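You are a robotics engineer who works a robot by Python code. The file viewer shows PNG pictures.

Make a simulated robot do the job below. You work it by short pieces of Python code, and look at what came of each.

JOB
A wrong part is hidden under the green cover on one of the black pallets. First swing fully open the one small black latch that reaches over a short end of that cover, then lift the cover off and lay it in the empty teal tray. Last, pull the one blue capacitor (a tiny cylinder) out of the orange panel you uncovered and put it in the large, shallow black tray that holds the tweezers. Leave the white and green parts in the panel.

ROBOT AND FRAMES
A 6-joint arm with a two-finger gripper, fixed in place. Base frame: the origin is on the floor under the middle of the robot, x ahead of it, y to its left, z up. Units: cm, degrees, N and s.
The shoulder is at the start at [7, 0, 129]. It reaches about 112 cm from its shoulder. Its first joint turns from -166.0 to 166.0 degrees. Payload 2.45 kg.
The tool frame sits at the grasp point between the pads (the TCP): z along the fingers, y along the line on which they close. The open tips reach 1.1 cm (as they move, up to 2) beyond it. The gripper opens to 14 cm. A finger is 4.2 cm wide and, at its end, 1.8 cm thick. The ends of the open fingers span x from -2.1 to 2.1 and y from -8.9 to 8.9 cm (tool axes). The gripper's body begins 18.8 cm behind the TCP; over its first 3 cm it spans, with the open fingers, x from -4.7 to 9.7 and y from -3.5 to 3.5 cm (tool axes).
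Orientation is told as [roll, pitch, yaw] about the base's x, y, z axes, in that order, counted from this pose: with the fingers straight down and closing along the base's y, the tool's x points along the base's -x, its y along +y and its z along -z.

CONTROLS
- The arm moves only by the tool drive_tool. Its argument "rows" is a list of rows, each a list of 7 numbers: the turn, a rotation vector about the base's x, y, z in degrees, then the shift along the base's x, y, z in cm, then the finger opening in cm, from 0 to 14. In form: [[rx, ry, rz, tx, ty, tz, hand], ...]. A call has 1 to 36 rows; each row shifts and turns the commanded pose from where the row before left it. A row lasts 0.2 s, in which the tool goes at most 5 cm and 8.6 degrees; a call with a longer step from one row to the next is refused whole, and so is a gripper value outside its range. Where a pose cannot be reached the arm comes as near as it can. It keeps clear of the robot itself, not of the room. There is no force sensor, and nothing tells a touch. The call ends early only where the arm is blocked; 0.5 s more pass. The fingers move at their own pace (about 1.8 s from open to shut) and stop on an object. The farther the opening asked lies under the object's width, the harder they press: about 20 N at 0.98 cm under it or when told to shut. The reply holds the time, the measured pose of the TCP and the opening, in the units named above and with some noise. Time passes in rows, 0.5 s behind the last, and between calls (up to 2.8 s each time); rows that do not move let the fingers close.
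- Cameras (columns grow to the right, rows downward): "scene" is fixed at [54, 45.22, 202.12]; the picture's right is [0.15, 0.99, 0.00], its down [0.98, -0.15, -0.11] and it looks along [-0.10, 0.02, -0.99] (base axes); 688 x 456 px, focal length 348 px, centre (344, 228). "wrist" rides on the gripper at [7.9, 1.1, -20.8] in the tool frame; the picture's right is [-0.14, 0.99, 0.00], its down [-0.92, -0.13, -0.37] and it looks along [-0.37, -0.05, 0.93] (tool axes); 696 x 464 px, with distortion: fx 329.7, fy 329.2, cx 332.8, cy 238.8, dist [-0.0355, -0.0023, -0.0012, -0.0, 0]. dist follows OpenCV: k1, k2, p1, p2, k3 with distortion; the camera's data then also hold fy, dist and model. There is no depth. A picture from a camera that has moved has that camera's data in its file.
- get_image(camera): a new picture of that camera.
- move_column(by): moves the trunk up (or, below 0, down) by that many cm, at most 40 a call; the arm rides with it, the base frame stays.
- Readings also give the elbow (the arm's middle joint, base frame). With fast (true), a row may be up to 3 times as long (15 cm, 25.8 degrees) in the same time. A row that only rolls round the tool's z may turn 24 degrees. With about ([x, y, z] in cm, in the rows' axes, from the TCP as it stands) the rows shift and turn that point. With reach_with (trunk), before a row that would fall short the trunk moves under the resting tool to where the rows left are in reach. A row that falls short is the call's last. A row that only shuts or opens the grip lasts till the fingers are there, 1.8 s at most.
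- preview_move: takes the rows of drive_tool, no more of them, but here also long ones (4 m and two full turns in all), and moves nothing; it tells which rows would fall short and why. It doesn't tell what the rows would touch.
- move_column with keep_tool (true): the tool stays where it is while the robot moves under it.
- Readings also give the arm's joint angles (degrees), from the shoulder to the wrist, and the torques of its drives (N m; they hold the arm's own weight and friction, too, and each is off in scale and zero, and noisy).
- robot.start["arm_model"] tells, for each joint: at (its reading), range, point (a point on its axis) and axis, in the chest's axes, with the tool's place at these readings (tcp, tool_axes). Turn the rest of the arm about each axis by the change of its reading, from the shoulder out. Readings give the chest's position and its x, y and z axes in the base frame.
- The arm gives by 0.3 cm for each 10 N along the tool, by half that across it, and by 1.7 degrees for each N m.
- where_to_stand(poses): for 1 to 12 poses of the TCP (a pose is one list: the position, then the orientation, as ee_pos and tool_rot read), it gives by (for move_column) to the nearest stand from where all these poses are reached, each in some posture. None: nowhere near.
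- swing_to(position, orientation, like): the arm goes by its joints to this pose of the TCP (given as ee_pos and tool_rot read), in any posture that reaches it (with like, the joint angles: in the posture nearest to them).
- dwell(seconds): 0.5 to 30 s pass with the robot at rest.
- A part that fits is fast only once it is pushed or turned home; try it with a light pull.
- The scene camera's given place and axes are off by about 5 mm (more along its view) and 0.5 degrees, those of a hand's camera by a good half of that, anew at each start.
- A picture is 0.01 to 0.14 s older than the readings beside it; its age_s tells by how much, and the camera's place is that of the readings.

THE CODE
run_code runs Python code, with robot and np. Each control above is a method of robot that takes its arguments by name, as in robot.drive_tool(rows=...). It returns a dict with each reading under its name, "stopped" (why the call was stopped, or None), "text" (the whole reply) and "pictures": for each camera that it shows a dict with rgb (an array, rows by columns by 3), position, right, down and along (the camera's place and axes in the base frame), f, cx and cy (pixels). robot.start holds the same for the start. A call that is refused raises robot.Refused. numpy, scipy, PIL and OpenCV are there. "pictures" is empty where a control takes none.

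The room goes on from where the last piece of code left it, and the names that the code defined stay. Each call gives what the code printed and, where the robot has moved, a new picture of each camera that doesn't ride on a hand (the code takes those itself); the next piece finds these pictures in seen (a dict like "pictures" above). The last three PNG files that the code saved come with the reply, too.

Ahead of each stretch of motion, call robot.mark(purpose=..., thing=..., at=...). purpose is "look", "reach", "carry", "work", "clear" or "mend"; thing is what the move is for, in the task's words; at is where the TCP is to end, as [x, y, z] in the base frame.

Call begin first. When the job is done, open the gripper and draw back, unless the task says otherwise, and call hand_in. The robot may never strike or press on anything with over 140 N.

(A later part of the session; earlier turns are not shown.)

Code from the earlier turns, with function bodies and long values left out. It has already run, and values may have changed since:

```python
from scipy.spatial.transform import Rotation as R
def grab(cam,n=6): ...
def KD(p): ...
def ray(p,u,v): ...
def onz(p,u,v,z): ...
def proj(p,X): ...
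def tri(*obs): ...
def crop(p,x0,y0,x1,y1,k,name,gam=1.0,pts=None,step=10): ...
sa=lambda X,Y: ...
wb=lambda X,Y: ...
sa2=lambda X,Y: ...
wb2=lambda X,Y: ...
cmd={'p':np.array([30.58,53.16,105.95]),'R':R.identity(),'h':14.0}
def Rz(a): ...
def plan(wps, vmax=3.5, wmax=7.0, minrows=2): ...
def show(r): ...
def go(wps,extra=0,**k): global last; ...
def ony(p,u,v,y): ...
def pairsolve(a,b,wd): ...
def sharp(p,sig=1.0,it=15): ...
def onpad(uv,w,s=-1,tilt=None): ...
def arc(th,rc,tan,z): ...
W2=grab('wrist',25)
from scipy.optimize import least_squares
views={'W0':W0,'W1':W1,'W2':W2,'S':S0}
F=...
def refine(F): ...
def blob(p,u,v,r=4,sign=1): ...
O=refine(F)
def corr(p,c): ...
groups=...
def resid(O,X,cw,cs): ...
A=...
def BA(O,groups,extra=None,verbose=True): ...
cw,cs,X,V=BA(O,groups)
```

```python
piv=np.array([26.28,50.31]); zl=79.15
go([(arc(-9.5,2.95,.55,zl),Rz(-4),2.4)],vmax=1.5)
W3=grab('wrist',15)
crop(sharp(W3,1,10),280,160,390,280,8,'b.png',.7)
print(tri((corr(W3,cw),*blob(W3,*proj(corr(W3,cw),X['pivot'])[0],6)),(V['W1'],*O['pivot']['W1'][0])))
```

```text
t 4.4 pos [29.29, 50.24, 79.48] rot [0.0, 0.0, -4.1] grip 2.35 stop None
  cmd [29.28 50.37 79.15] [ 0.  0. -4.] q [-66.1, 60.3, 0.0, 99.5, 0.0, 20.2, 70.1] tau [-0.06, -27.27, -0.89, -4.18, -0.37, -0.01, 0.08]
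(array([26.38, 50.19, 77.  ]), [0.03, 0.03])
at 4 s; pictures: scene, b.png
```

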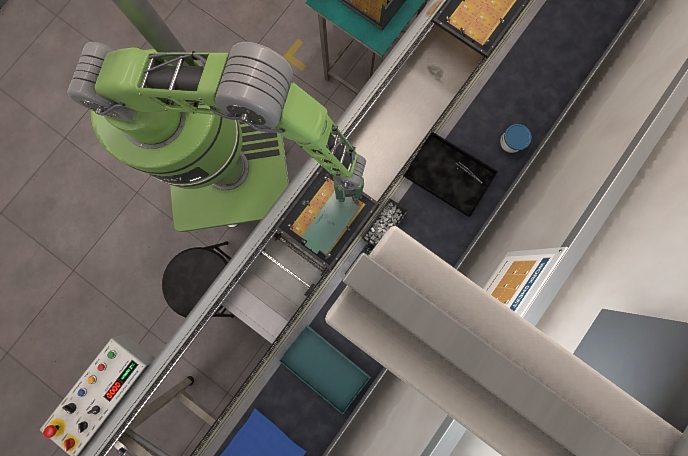

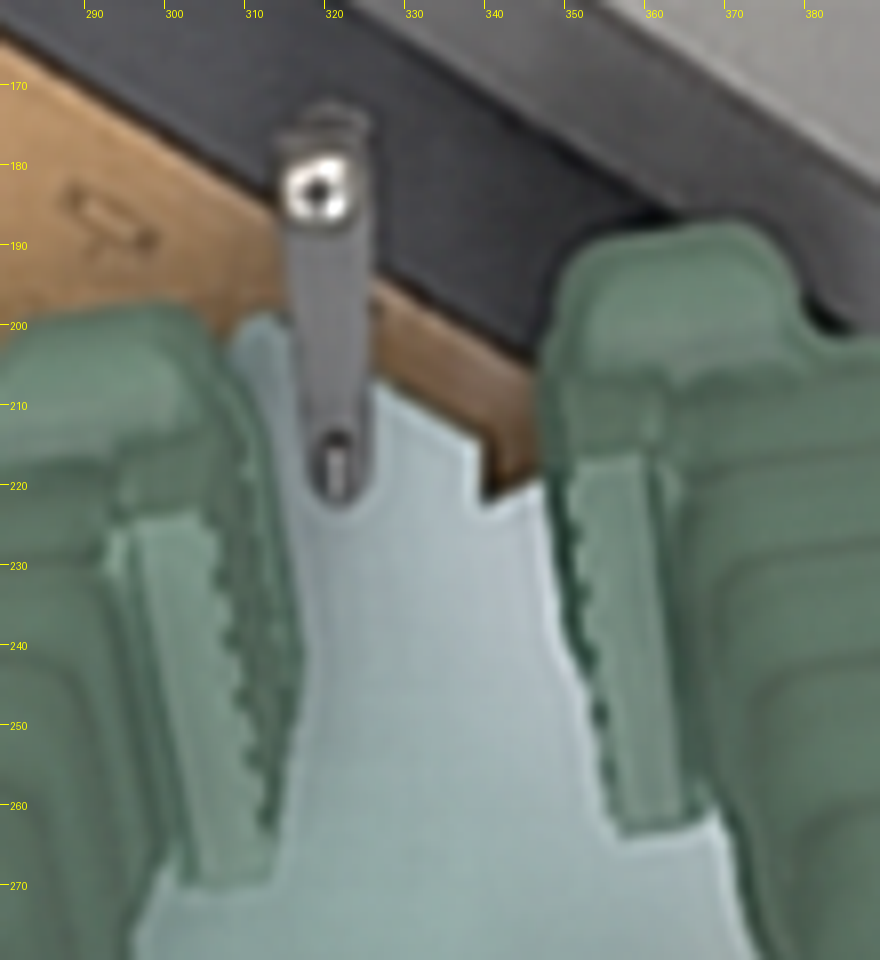

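```python
piv=np.array([26.22,50.31]); zl=79.65
robot.mark(purpose='work',thing='small black latch',at=[float(v) for v in arc(80,2.95,1.0,zl)])
go([(arc(-9.5,2.95,.6,zl),Rz(-4),2.4),(arc(-9.5,2.95,1.0,zl),Rz(-4),2.4),(arc(5,2.95,1.0,zl),Rz(10),2.4)],vmax=.6,wmax=6)
W4=grab('wrist',12)
crop(sharp(W4,1,10),270,150,390,280,8,'b.png',.7)
```

```text
t 6.1 pos [29.04, 51.63, 79.63] rot [-0.3, 0.0, 10.0] grip 2.35 stop None
  cmd [29.07 51.56 79.65] [ 0.  0. 10.] q [-66.9, 60.8, 0.0, 97.4, -0.3, 22.0, 57.2] tau [0.03, -31.52, -1.07, -5.31, 0.06, 0.1, 0.05]
at 6 s; pictures: scene, b.png
```

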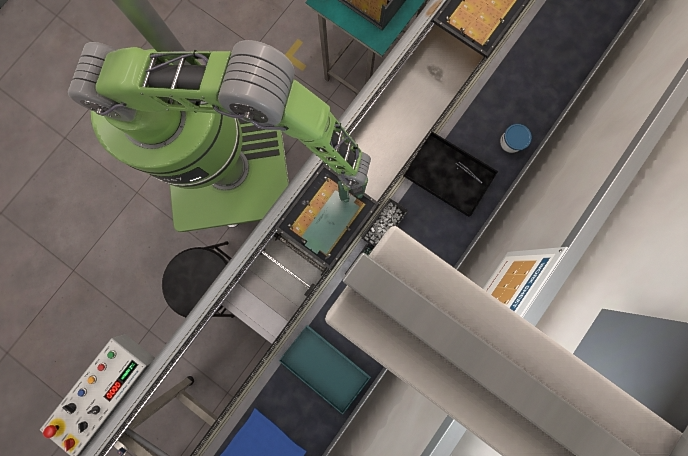

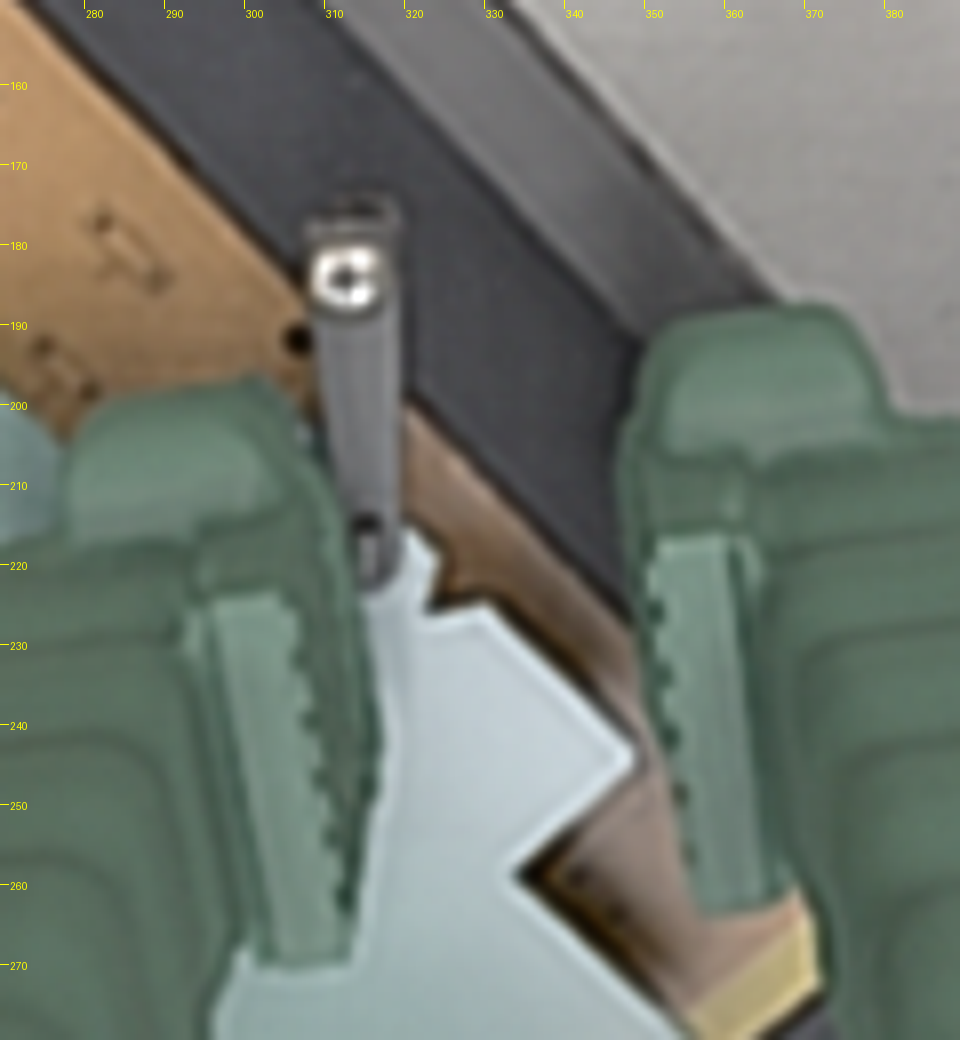

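```python
def swing(a0,a1):
    n=max(1,int(np.ceil((a1-a0)/4)))
    r=go([(arc(t,2.95,1.0,zl),Rz(t+5),2.4) for t in np.linspace(a0,a1,n+1)[1:]],vmax=1,wmax=7)
    d=np.array(r['ee_pos'])-cmd['p']; a=np.radians(a1); dt=-d[0]*np.sin(a)+d[1]*np.cos(a)
    print('  theta',a1,'tangential dev',round(dt,2),'dz',round(d[2],2)); return dt
dt=swing(5,47)
W5=grab('wrist',10)
crop(sharp(W5,1,10),250,150,390,280,7,'b.png',.7)
```

```text
t 8.0 pos [27.65, 52.97, 79.74] rot [-0.2, -0.2, 51.9] grip 2.47 stop None
  cmd [27.5  53.15 79.65] [ 0.  0. 52.] q [-68.9, 61.0, 0.0, 96.2, -0.7, 22.7, 17.7] tau [-3.54, -30.8, -0.91, -6.16, 0.76, -0.33, 0.16]
  theta 47 tangential dev -0.23 dz 0.09
at 8 s; pictures: scene, b.png
```

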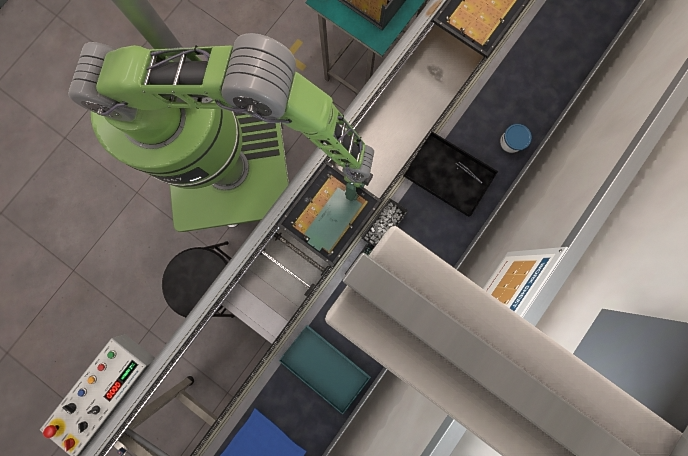

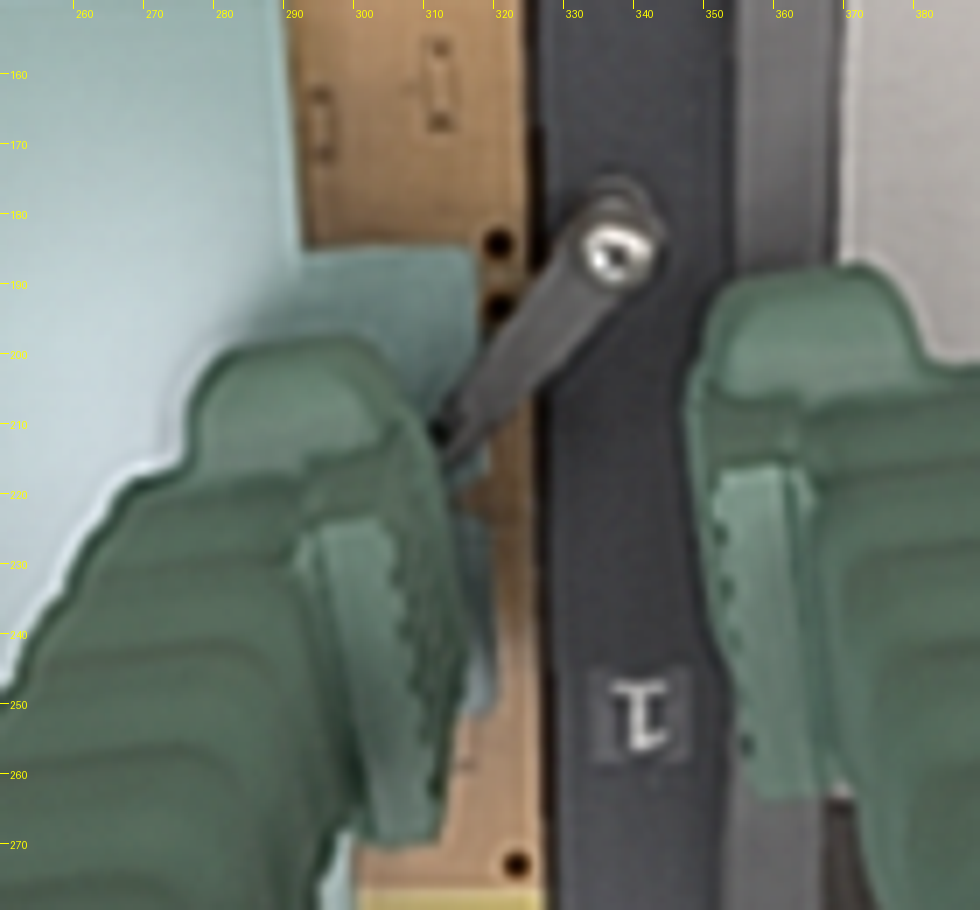

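```python
C=lambda p:corr(p,cw)
for nm,p,a,b in [('W2',W2,(324,182.4),(326.9,214.3)),('W3',W3,(319.2,183.3),(321.5,218)),('W4',W4,(312.7,184.1),(315.7,218.5)),('W5',W5,(337.5,185.7),(313,213))]:
    A=onz(C(p),*a,78.2);B=onz(C(p),*b,78.3);print(nm,A,B,np.degrees(np.arctan2(*(B-A)[1::-1])),np.linalg.norm((B-A)[:2]))
S5=grab('scene',10)
crop(W5,0,0,696,464,2,'a.png',.8,step=50)
crop(S5,270,150,390,275,8,'b.png',.8)
crop(W5,295,170,355,235,16,'c.png',.6)
```

```text
W2 [26.21 50.31 78.2 ] [28.64 49.91 78.3 ] -9.347447492846449 2.463213682171377
W3 [26.17 50.23 78.2 ] [28.57 49.86 78.3 ] -8.907111007896704 2.4319530976706845
W4 [26.16 50.34 78.2 ] [28.6 50.6 78.3] 5.995298206096654 2.448809767880439
W5 [25.2  51.34 78.2 ] [27.79 51.45 78.3 ] 2.4156848432792963 2.586703356494237
at 8 s; pictures: a.png, b.png, c.png
```

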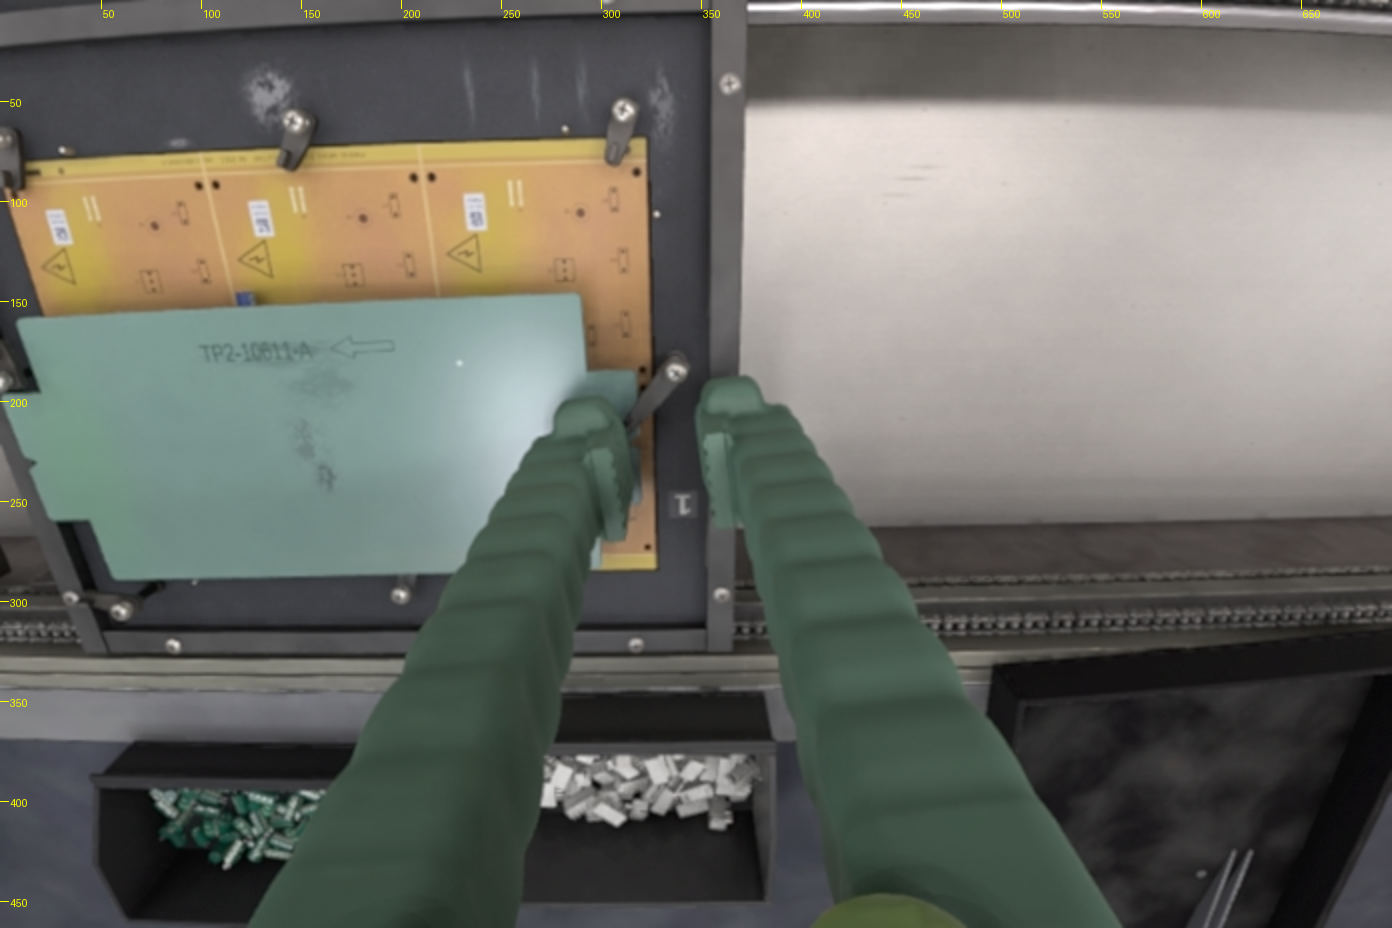

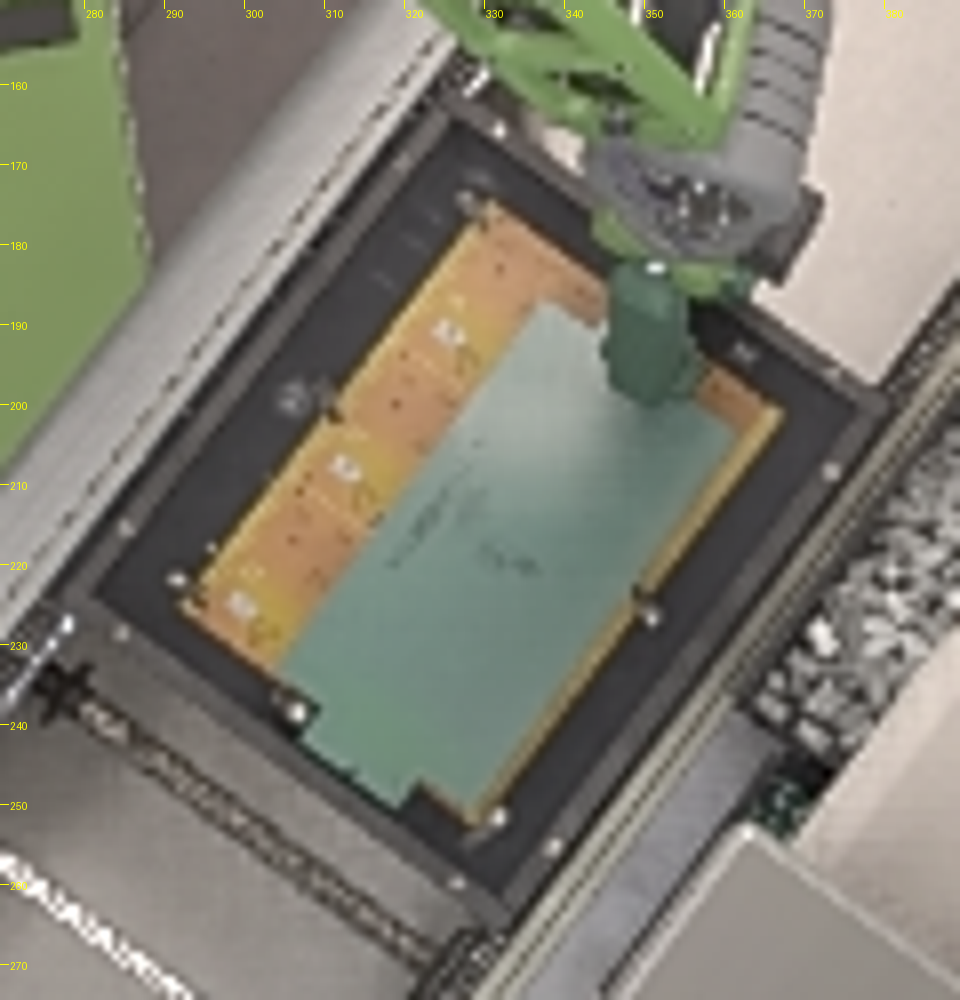

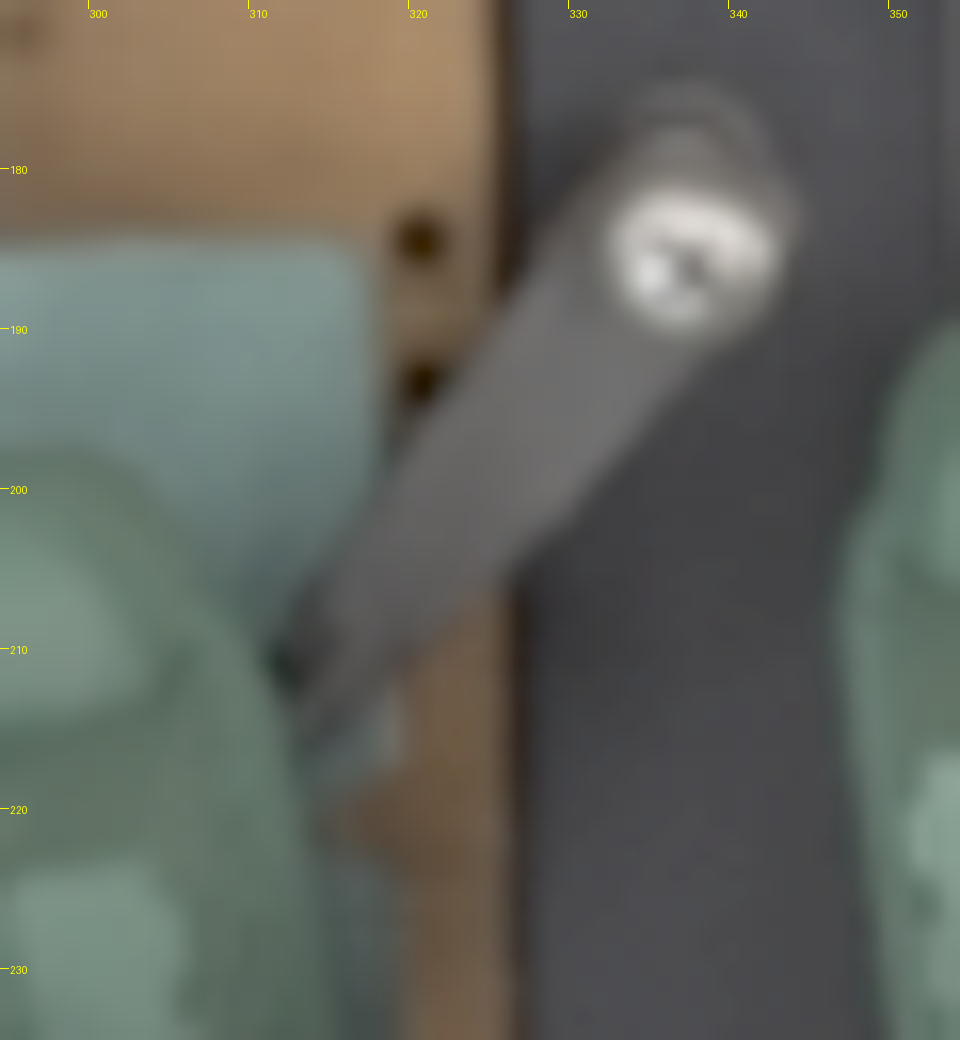

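```python
piv=np.array([25.22,51.33])
robot.mark(purpose='mend',thing='small black latch',at=[float(v) for v in arc(7,2.95,-.9,zl)])
def yawof(t): return max(t-3,-97)
wps=[(arc(22,2.95,0.15,zl),Rz(32),2.4),(arc(12,2.95,-.3,zl),Rz(14),2.4),(arc(7,2.95,-.9,zl),Rz(4),2.4)]
wps+=[(arc(t,2.95,-1.0,zl),Rz(yawof(t)),2.4) for t in np.linspace(2,-25,7)]
go(wps,vmax=1.1,wmax=7.5)
def latchlook(name='b.png'):
    p=grab('wrist',10); q=C(p); u,v=blob(p,*proj(q,[*piv,78.2])[0],7); A=onz(q,u,v,78.2); print('pivot',A,(u,v))
    crop(sharp(p,1,8),270,150,400,280,7,name,.7); return p
W6=latchlook()
```

```text
t 11.2 pos [27.51, 49.07, 79.63] rot [0.3, 0.1, -28.0] grip 2.38 stop None
  cmd [27.47 49.18 79.65] [  0.   0. -28.] q [-67.3, 58.9, 0.0, 103.5, 0.2, 17.3, 95.1] tau [-0.17, -29.9, -0.73, -5.13, -0.09, 0.22, 0.13]
pivot [25.27 51.51 78.2 ] (np.float64(337.9527789765372), np.float64(181.25064165171375))
at 11 s; pictures: scene, b.png
```

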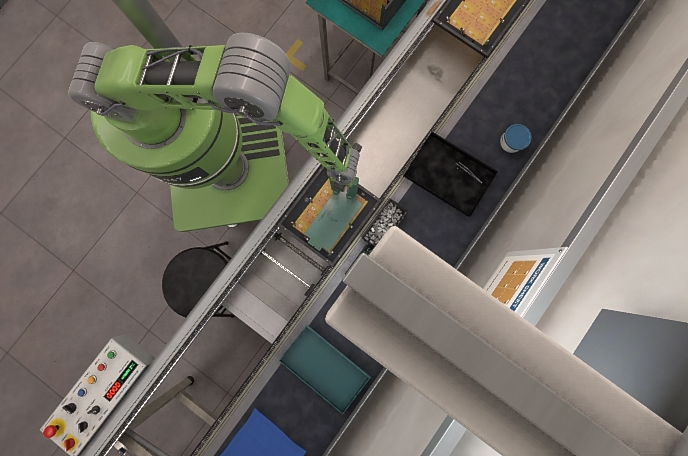

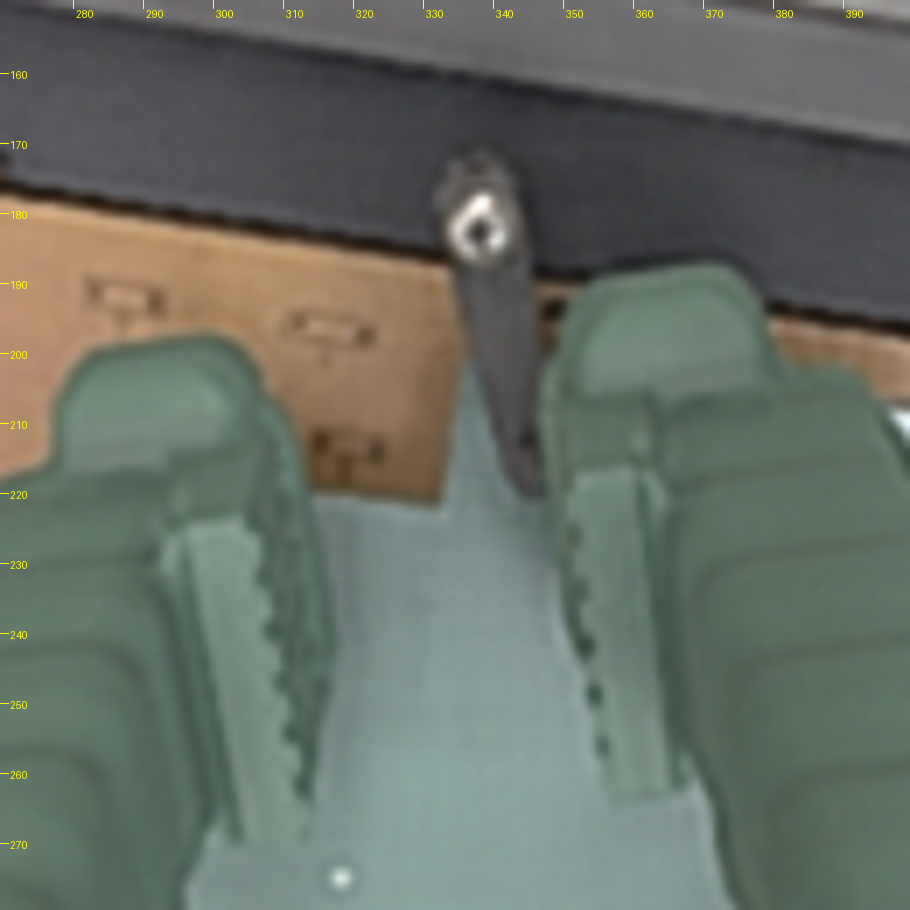

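```python
piv=np.array([25.24,51.40])
robot.mark(purpose='work',thing='small black latch',at=[float(v) for v in arc(-100,2.95,-1.0,zl)])
def swingcw(a0,a1,rc=2.95):
    n=max(1,int(np.ceil(abs(a1-a0)/4)))
    r=go([(arc(t,rc,-1.0,zl),Rz(yawof(t)),2.4) for t in np.linspace(a0,a1,n+1)[1:]],vmax=1,wmax=7)
    d=np.array(r['ee_pos'])-cmd['p']; a=np.radians(a1); dt=-d[0]*np.sin(a)+d[1]*np.cos(a)
    print('  theta',a1,'tangential dev',round(dt,2),'dz',round(d[2],2)); return dt
swingcw(-25,-72)
W7=latchlook()
```

```text
t 13.4 pos [25.25, 48.28, 79.63] rot [0.2, -0.2, -75.1] grip 2.38 stop None
  cmd [25.2  48.29 79.65] [  0.   0. -75.] q [-69.4, 58.1, 0.0, 106.2, -0.9, 15.6, 145.4] tau [-0.21, -29.59, -0.9, -4.65, 0.05, 0.23, 0.08]
  theta -72 tangential dev 0.05 dz -0.02
pivot [25.5  51.37 78.2 ] (np.float64(336.54476928495956), np.float64(182.98569918985564))
at 13 s; pictures: scene, b.png
```

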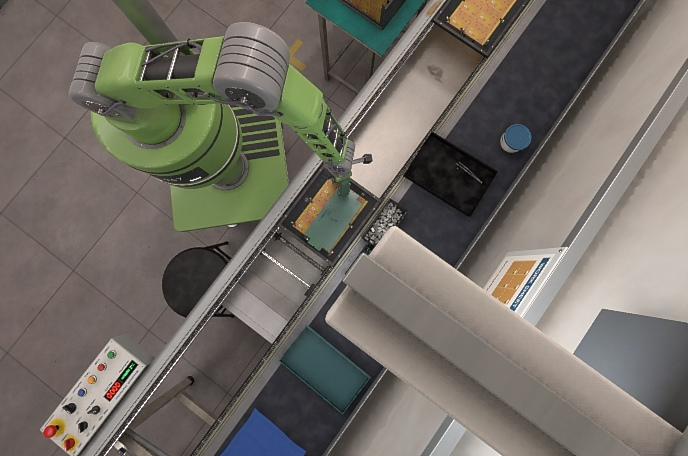

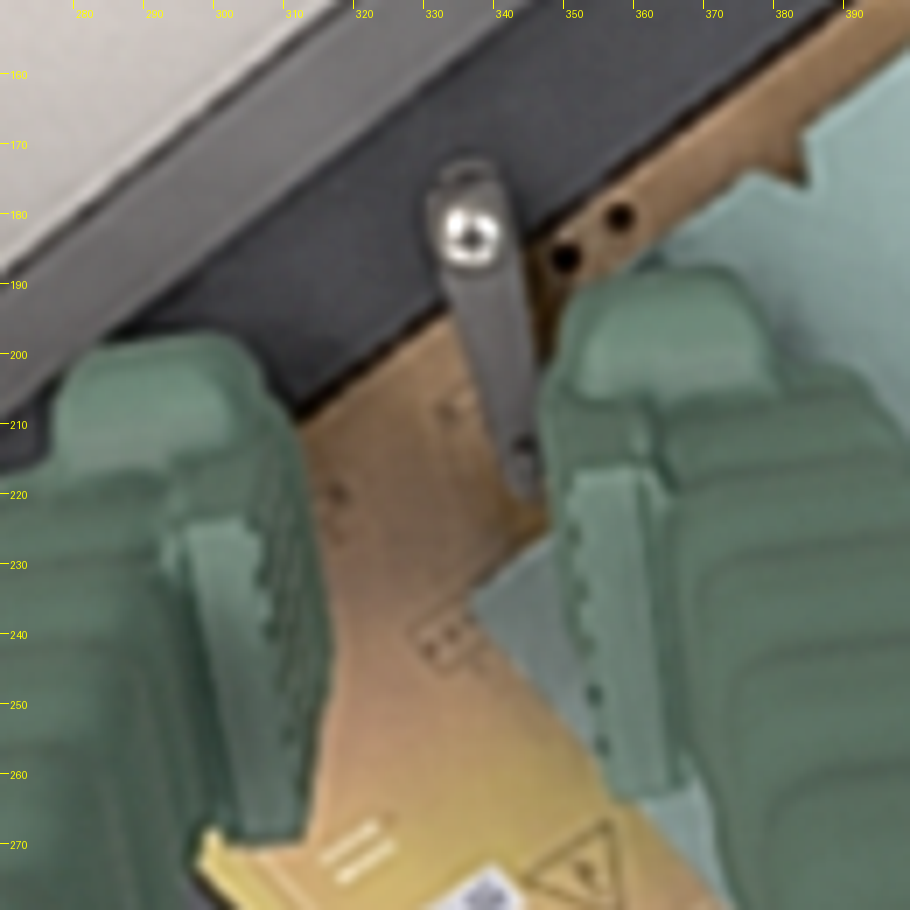

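```python
piv=np.array([25.33,51.40])
def lpose(t):
    yaw=max(t-3,-95); dl=max(0,yaw-t+3); kx=.45+min(dl,30)/30*.6
    k=piv+2.5*np.array([np.cos(np.radians(t)),np.sin(np.radians(t))]); a=np.radians(yaw)
    p=k+kx*np.array([np.cos(a),np.sin(a)])-.98*np.array([-np.sin(a),np.cos(a)])
    return (np.r_[p,zl],Rz(yaw),2.4)
th=-72
def stepcw(t1):
    global th
    r=go([lpose(t) for t in np.linspace(th,t1,4)[1:]],vmax=1,wmax=8); th=t1
    p=grab('wrist',4); q=C(p); u,v=blob(p,*proj(q,[*piv,78.2])[0],7); A=onz(q,u,v,78.2)
    d=np.array(r['ee_pos'])-cmd['p']; a=np.radians(t1); dt=-d[0]*np.sin(a)+d[1]*np.cos(a)
    print('  theta',t1,'dev',round(dt,2),'pivot',A,round(u,1),round(v,1)); return abs(r['joint torques'][0]+.3)>1.3 or dt>.17 or np.linalg.norm(A[:2]-[25.5,51.33])>.3
for t in (-86,-98,-110):
    if stepcw(t): break
W8=latchlook()
```

```text
t 14.5 pos [24.58, 48.46, 79.69] rot [0.2, -0.2, -88.7] grip 2.38 stop None
  cmd [24.53 48.44 79.65] [  0.   0. -89.] q [-70.2, 58.1, 0.0, 106.4, -1.0, 15.6, 159.9] tau [-0.74, -30.39, -0.91, -4.3, -0.05, 0.12, 0.09]
  theta -86 dev 0.05 pivot [25.41 51.52 78.2 ] 336.4 183.7
t 15.4 pos [23.92, 48.45, 79.67] rot [0.4, -0.2, -94.7] grip 2.38 stop None
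  cmd [23.96 48.44 79.65] [  0.   0. -95.] q [-70.9, 58.0, 0.0, 106.7, -1.1, 15.4, 166.6] tau [-0.51, -30.49, -0.58, -4.42, -0.07, 0.1, 0.11]
  theta -98 dev -0.04 pivot [25.35 51.36 78.2 ] 340.3 181.9
t 16.1 pos [23.54, 48.2, 79.74] rot [0.4, -0.1, -94.7] grip 2.38 stop None
  cmd [23.43 48.33 79.65] [  0.   0. -95.] q [-71.3, 57.8, 0.0, 107.3, -1.1, 14.9, 167.1] tau [-0.81, -29.89, -0.99, -4.63, 0.02, 0.18, 0.07]
  theta -110 dev 0.15 pivot [25.37 51.43 78.2 ] 346.5 177.4
pivot [25.37 51.43 78.2 ] (np.float64(346.5300614233409), np.float64(177.39148876573094))
at 16 s; pictures: scene, b.png
```

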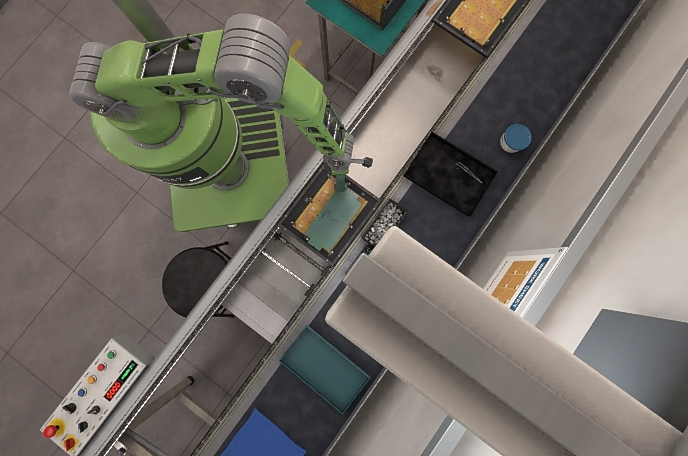

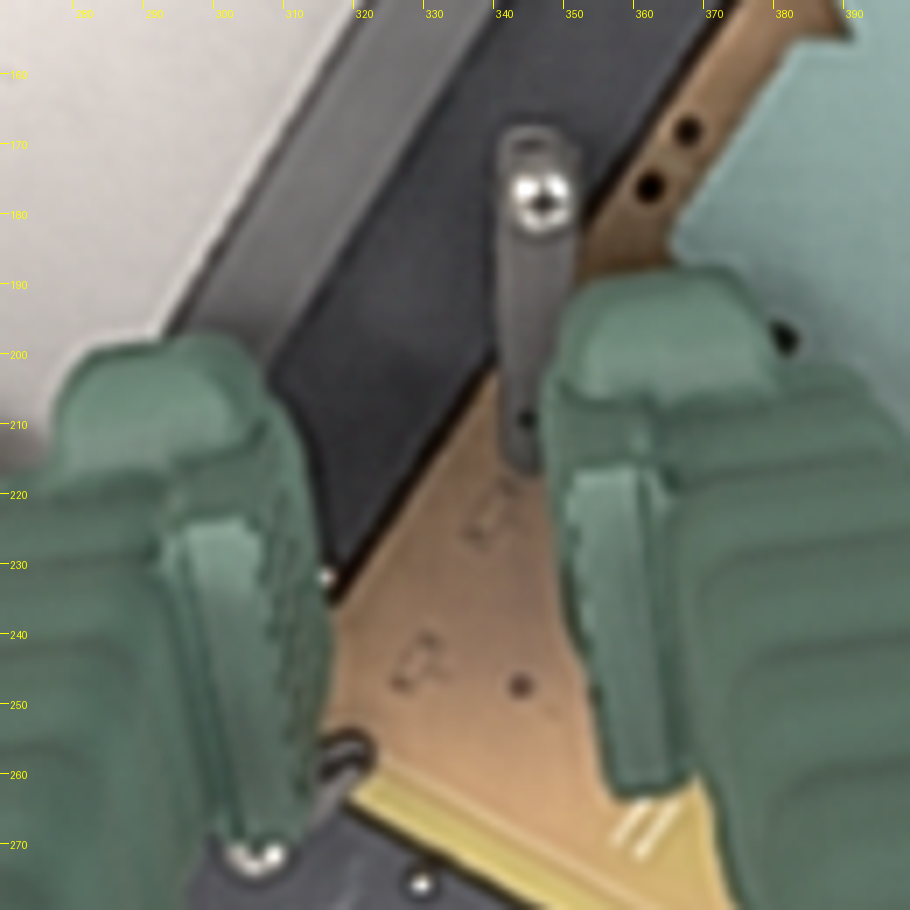

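```python
piv=np.array([25.35,51.42])
for t in (-122,-134):
    if stepcw(t): break
W9=latchlook()
```

```text
t 16.8 pos [23.12, 48.3, 79.54] rot [0.3, -0.1, -94.7] grip 2.38 stop None
  cmd [22.96 48.34 79.65] [  0.   0. -95.] q [-71.8, 57.8, 0.0, 107.5, -1.1, 14.8, 167.6] tau [-1.09, -30.11, -0.94, -4.17, -0.05, 0.2, 0.12]
  theta -122 dev 0.16 pivot [25.42 51.38 78.2 ] 352.4 177.1
t 17.5 pos [22.6, 48.59, 79.65] rot [0.4, -0.2, -94.7] grip 2.38 stop None
  cmd [22.55 48.66 79.65] [  0.   0. -95.] q [-72.4, 57.8, 0.0, 107.3, -1.1, 15.0, 168.1] tau [-0.75, -29.32, -1.04, -5.1, 0.03, -0.02, 0.03]
  theta -134 dev 0.09 pivot [25.41 51.45 78.2 ] 360.2 179.0
pivot [25.41 51.45 78.2 ] (np.float64(360.17780270921634), np.float64(178.96170946563615))
at 18 s; pictures: scene, b.png
```

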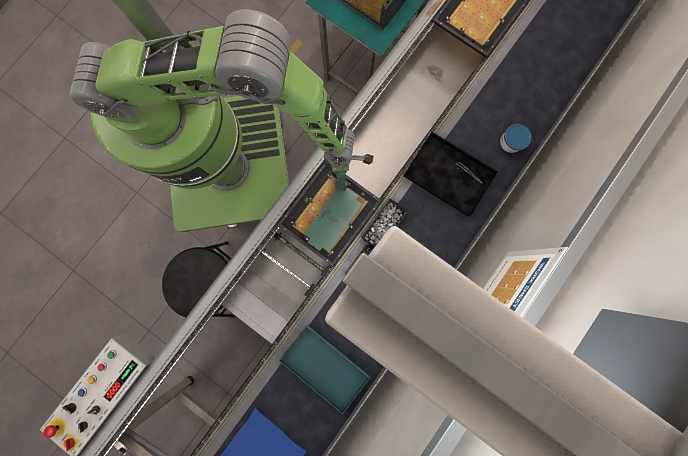

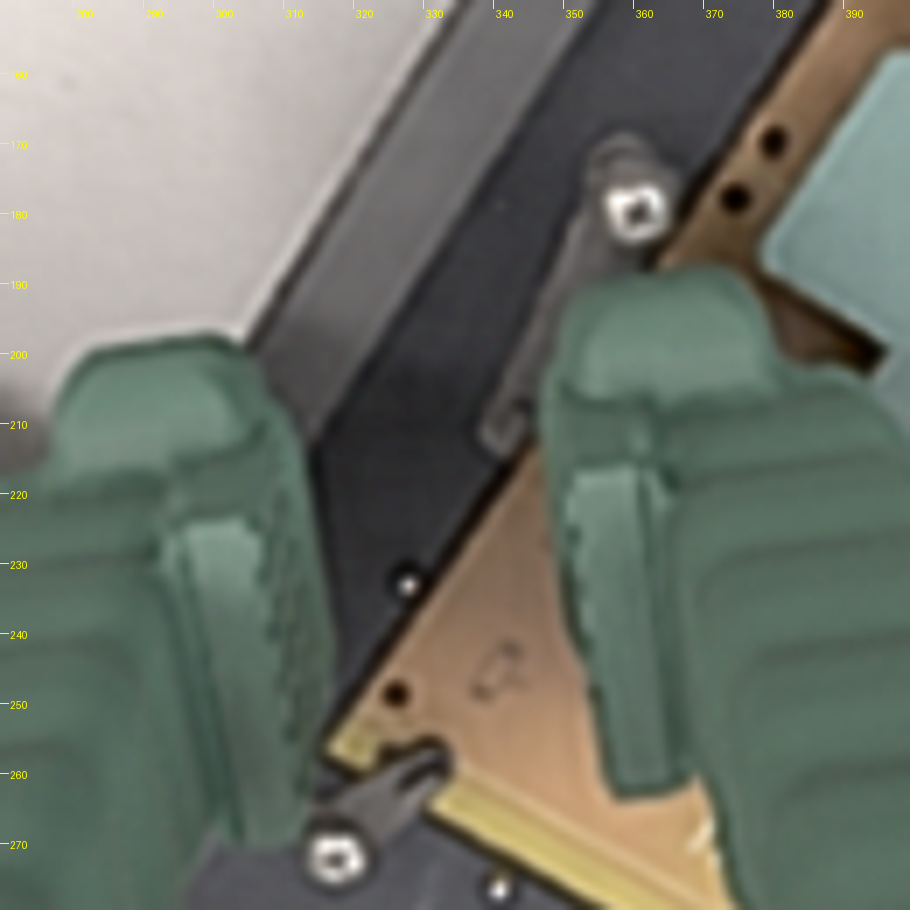

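```python
q=C(W9);A=onz(q,360.2,179.5,78.2);B=onz(q,342.5,211,78.2);print('latch',np.degrees(np.arctan2(*(B-A)[1::-1])))
print('cover corner',onz(C(W7),336.8,234.5,77.5))
piv=np.array([25.39,51.42])
def cpose(t,z=79.25,gap=.68):
    a=np.radians(t); c=piv+2.3*np.array([np.cos(a),np.sin(a)])+gap*np.array([-np.sin(a),np.cos(a)])
    y=np.radians(-95); p=c+1.2*np.array([np.cos(y),np.sin(y)])-1.66*np.array([-np.sin(y),np.cos(y)])
    return (np.r_[p,z],Rz(-95),2.4)
print([cpose(t)[0] for t in (-128,-140,-152)])
robot.mark(purpose='work',thing='small black latch',at=[float(v) for v in cpose(-160)[0]])
go([cpose(-128,79.6,.8),cpose(-130,79.3,.8),cpose(-142)],vmax=.6)
W10=latchlook()
```

```text
latch -130.3893699823131
cover corner [26.03 47.38 77.5 ]
[array([22.75, 48.14, 79.25]), array([22.31, 48.37, 79.25]), array([21.92, 48.69, 79.25])]
t 18.9 pos [22.36, 48.31, 79.25] rot [0.1, -0.1, -95.0] grip 2.44 stop None
  cmd [22.24 48.42 79.25] [  0.   0. -95.] q [-72.4, 58.1, 0.0, 107.7, -0.4, 14.3, 167.8] tau [-2.19, -28.76, -0.71, -5.13, 0.04, -0.27, 0.11]
pivot [25.37 51.48 78.2 ] (np.float64(362.21600101112233), np.float64(174.7825364726275))
at 19 s; pictures: scene, b.png
```

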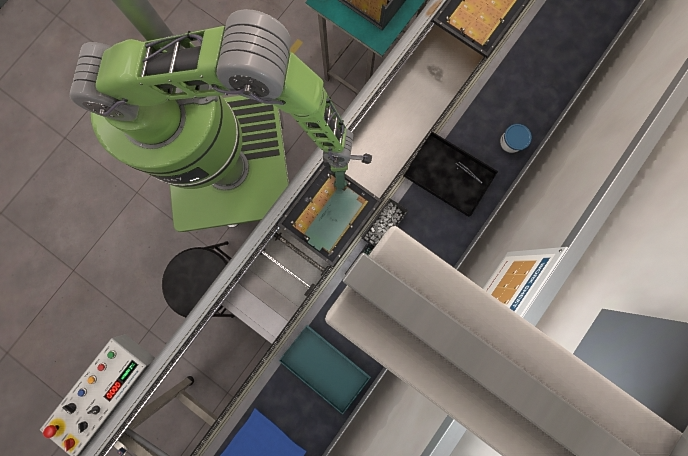

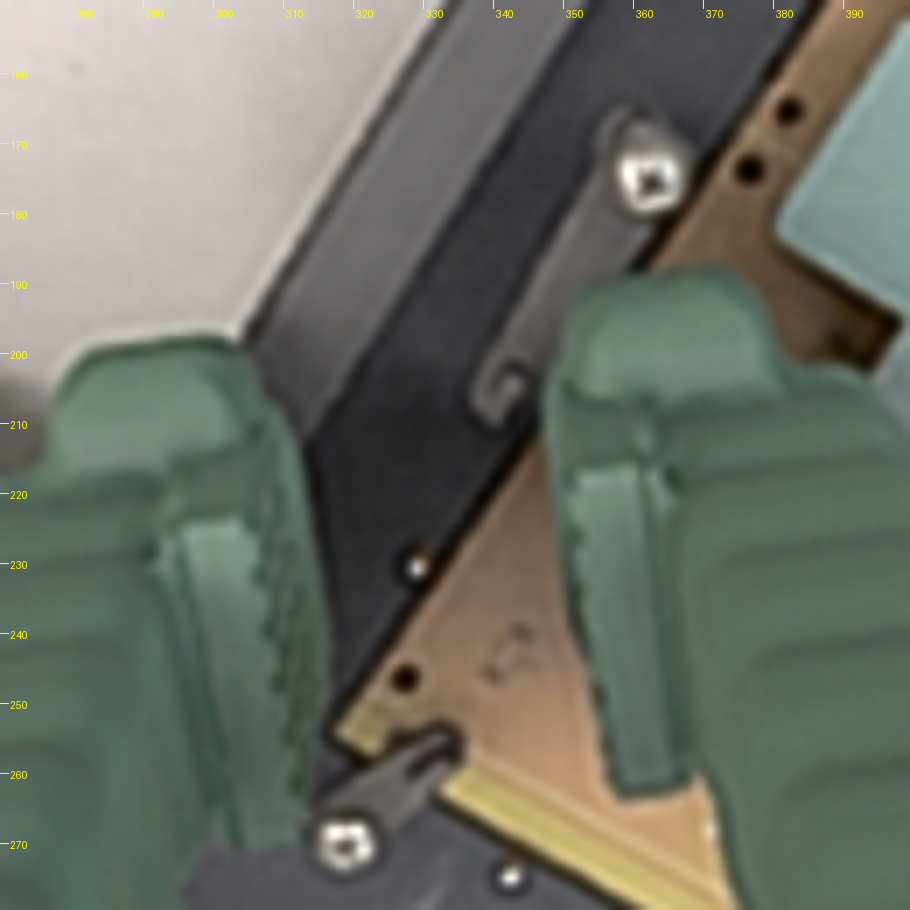

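```python
def ang(p,a,b):
    q=C(p);A=onz(q,*a,78.2);B=onz(q,*b,78.2);return np.degrees(np.arctan2(*(B-A)[1::-1]))
print(ang(W10,(362.4,175.2),(341.8,205)))
go([cpose(-147)],vmax=.5)
W11=latchlook()
```

```text
-136.1966818895155
t 19.4 pos [22.3, 48.31, 79.43] rot [0.1, -0.1, -95.0] grip 2.48 stop None
  cmd [22.07 48.55 79.25] [  0.   0. -95.] q [-72.6, 58.0, 0.0, 107.7, -0.5, 14.3, 168.1] tau [-3.64, -29.18, -1.08, -4.87, 0.22, -0.34, 0.03]
pivot [25.15 51.5  78.2 ] (np.float64(363.23942328307004), np.float64(174.57584149217465))
at 20 s; pictures: scene, b.png
```

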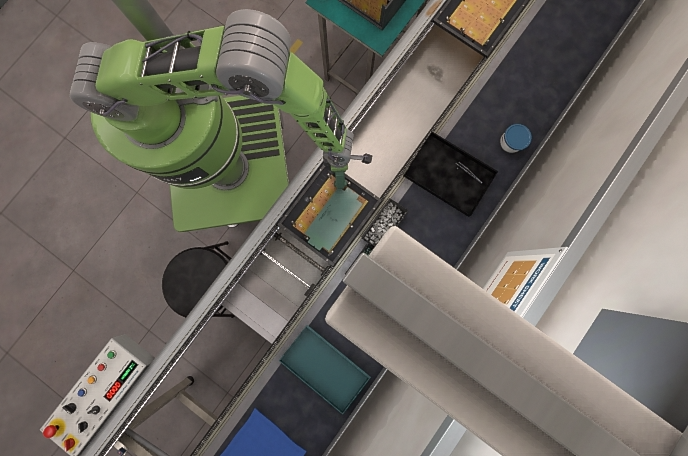

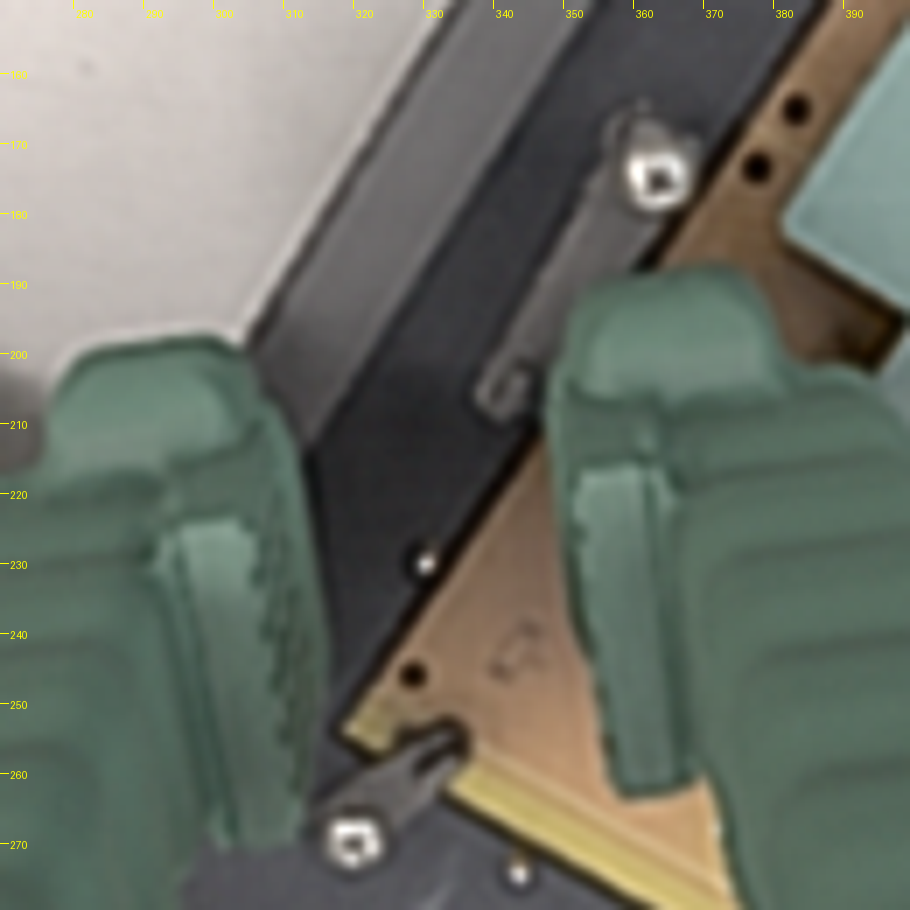

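```python
W11=grab('wrist',20)
crop(W11,0,0,696,464,2,'a.png',.8,step=50)
crop(W7,0,0,696,464,2,'b.png',.8,step=50)
crop(sharp(W5,1,8),0,120,240,340,5,'c.png',.7)
```

```text
at 20 s; pictures: a.png, b.png, c.png
```

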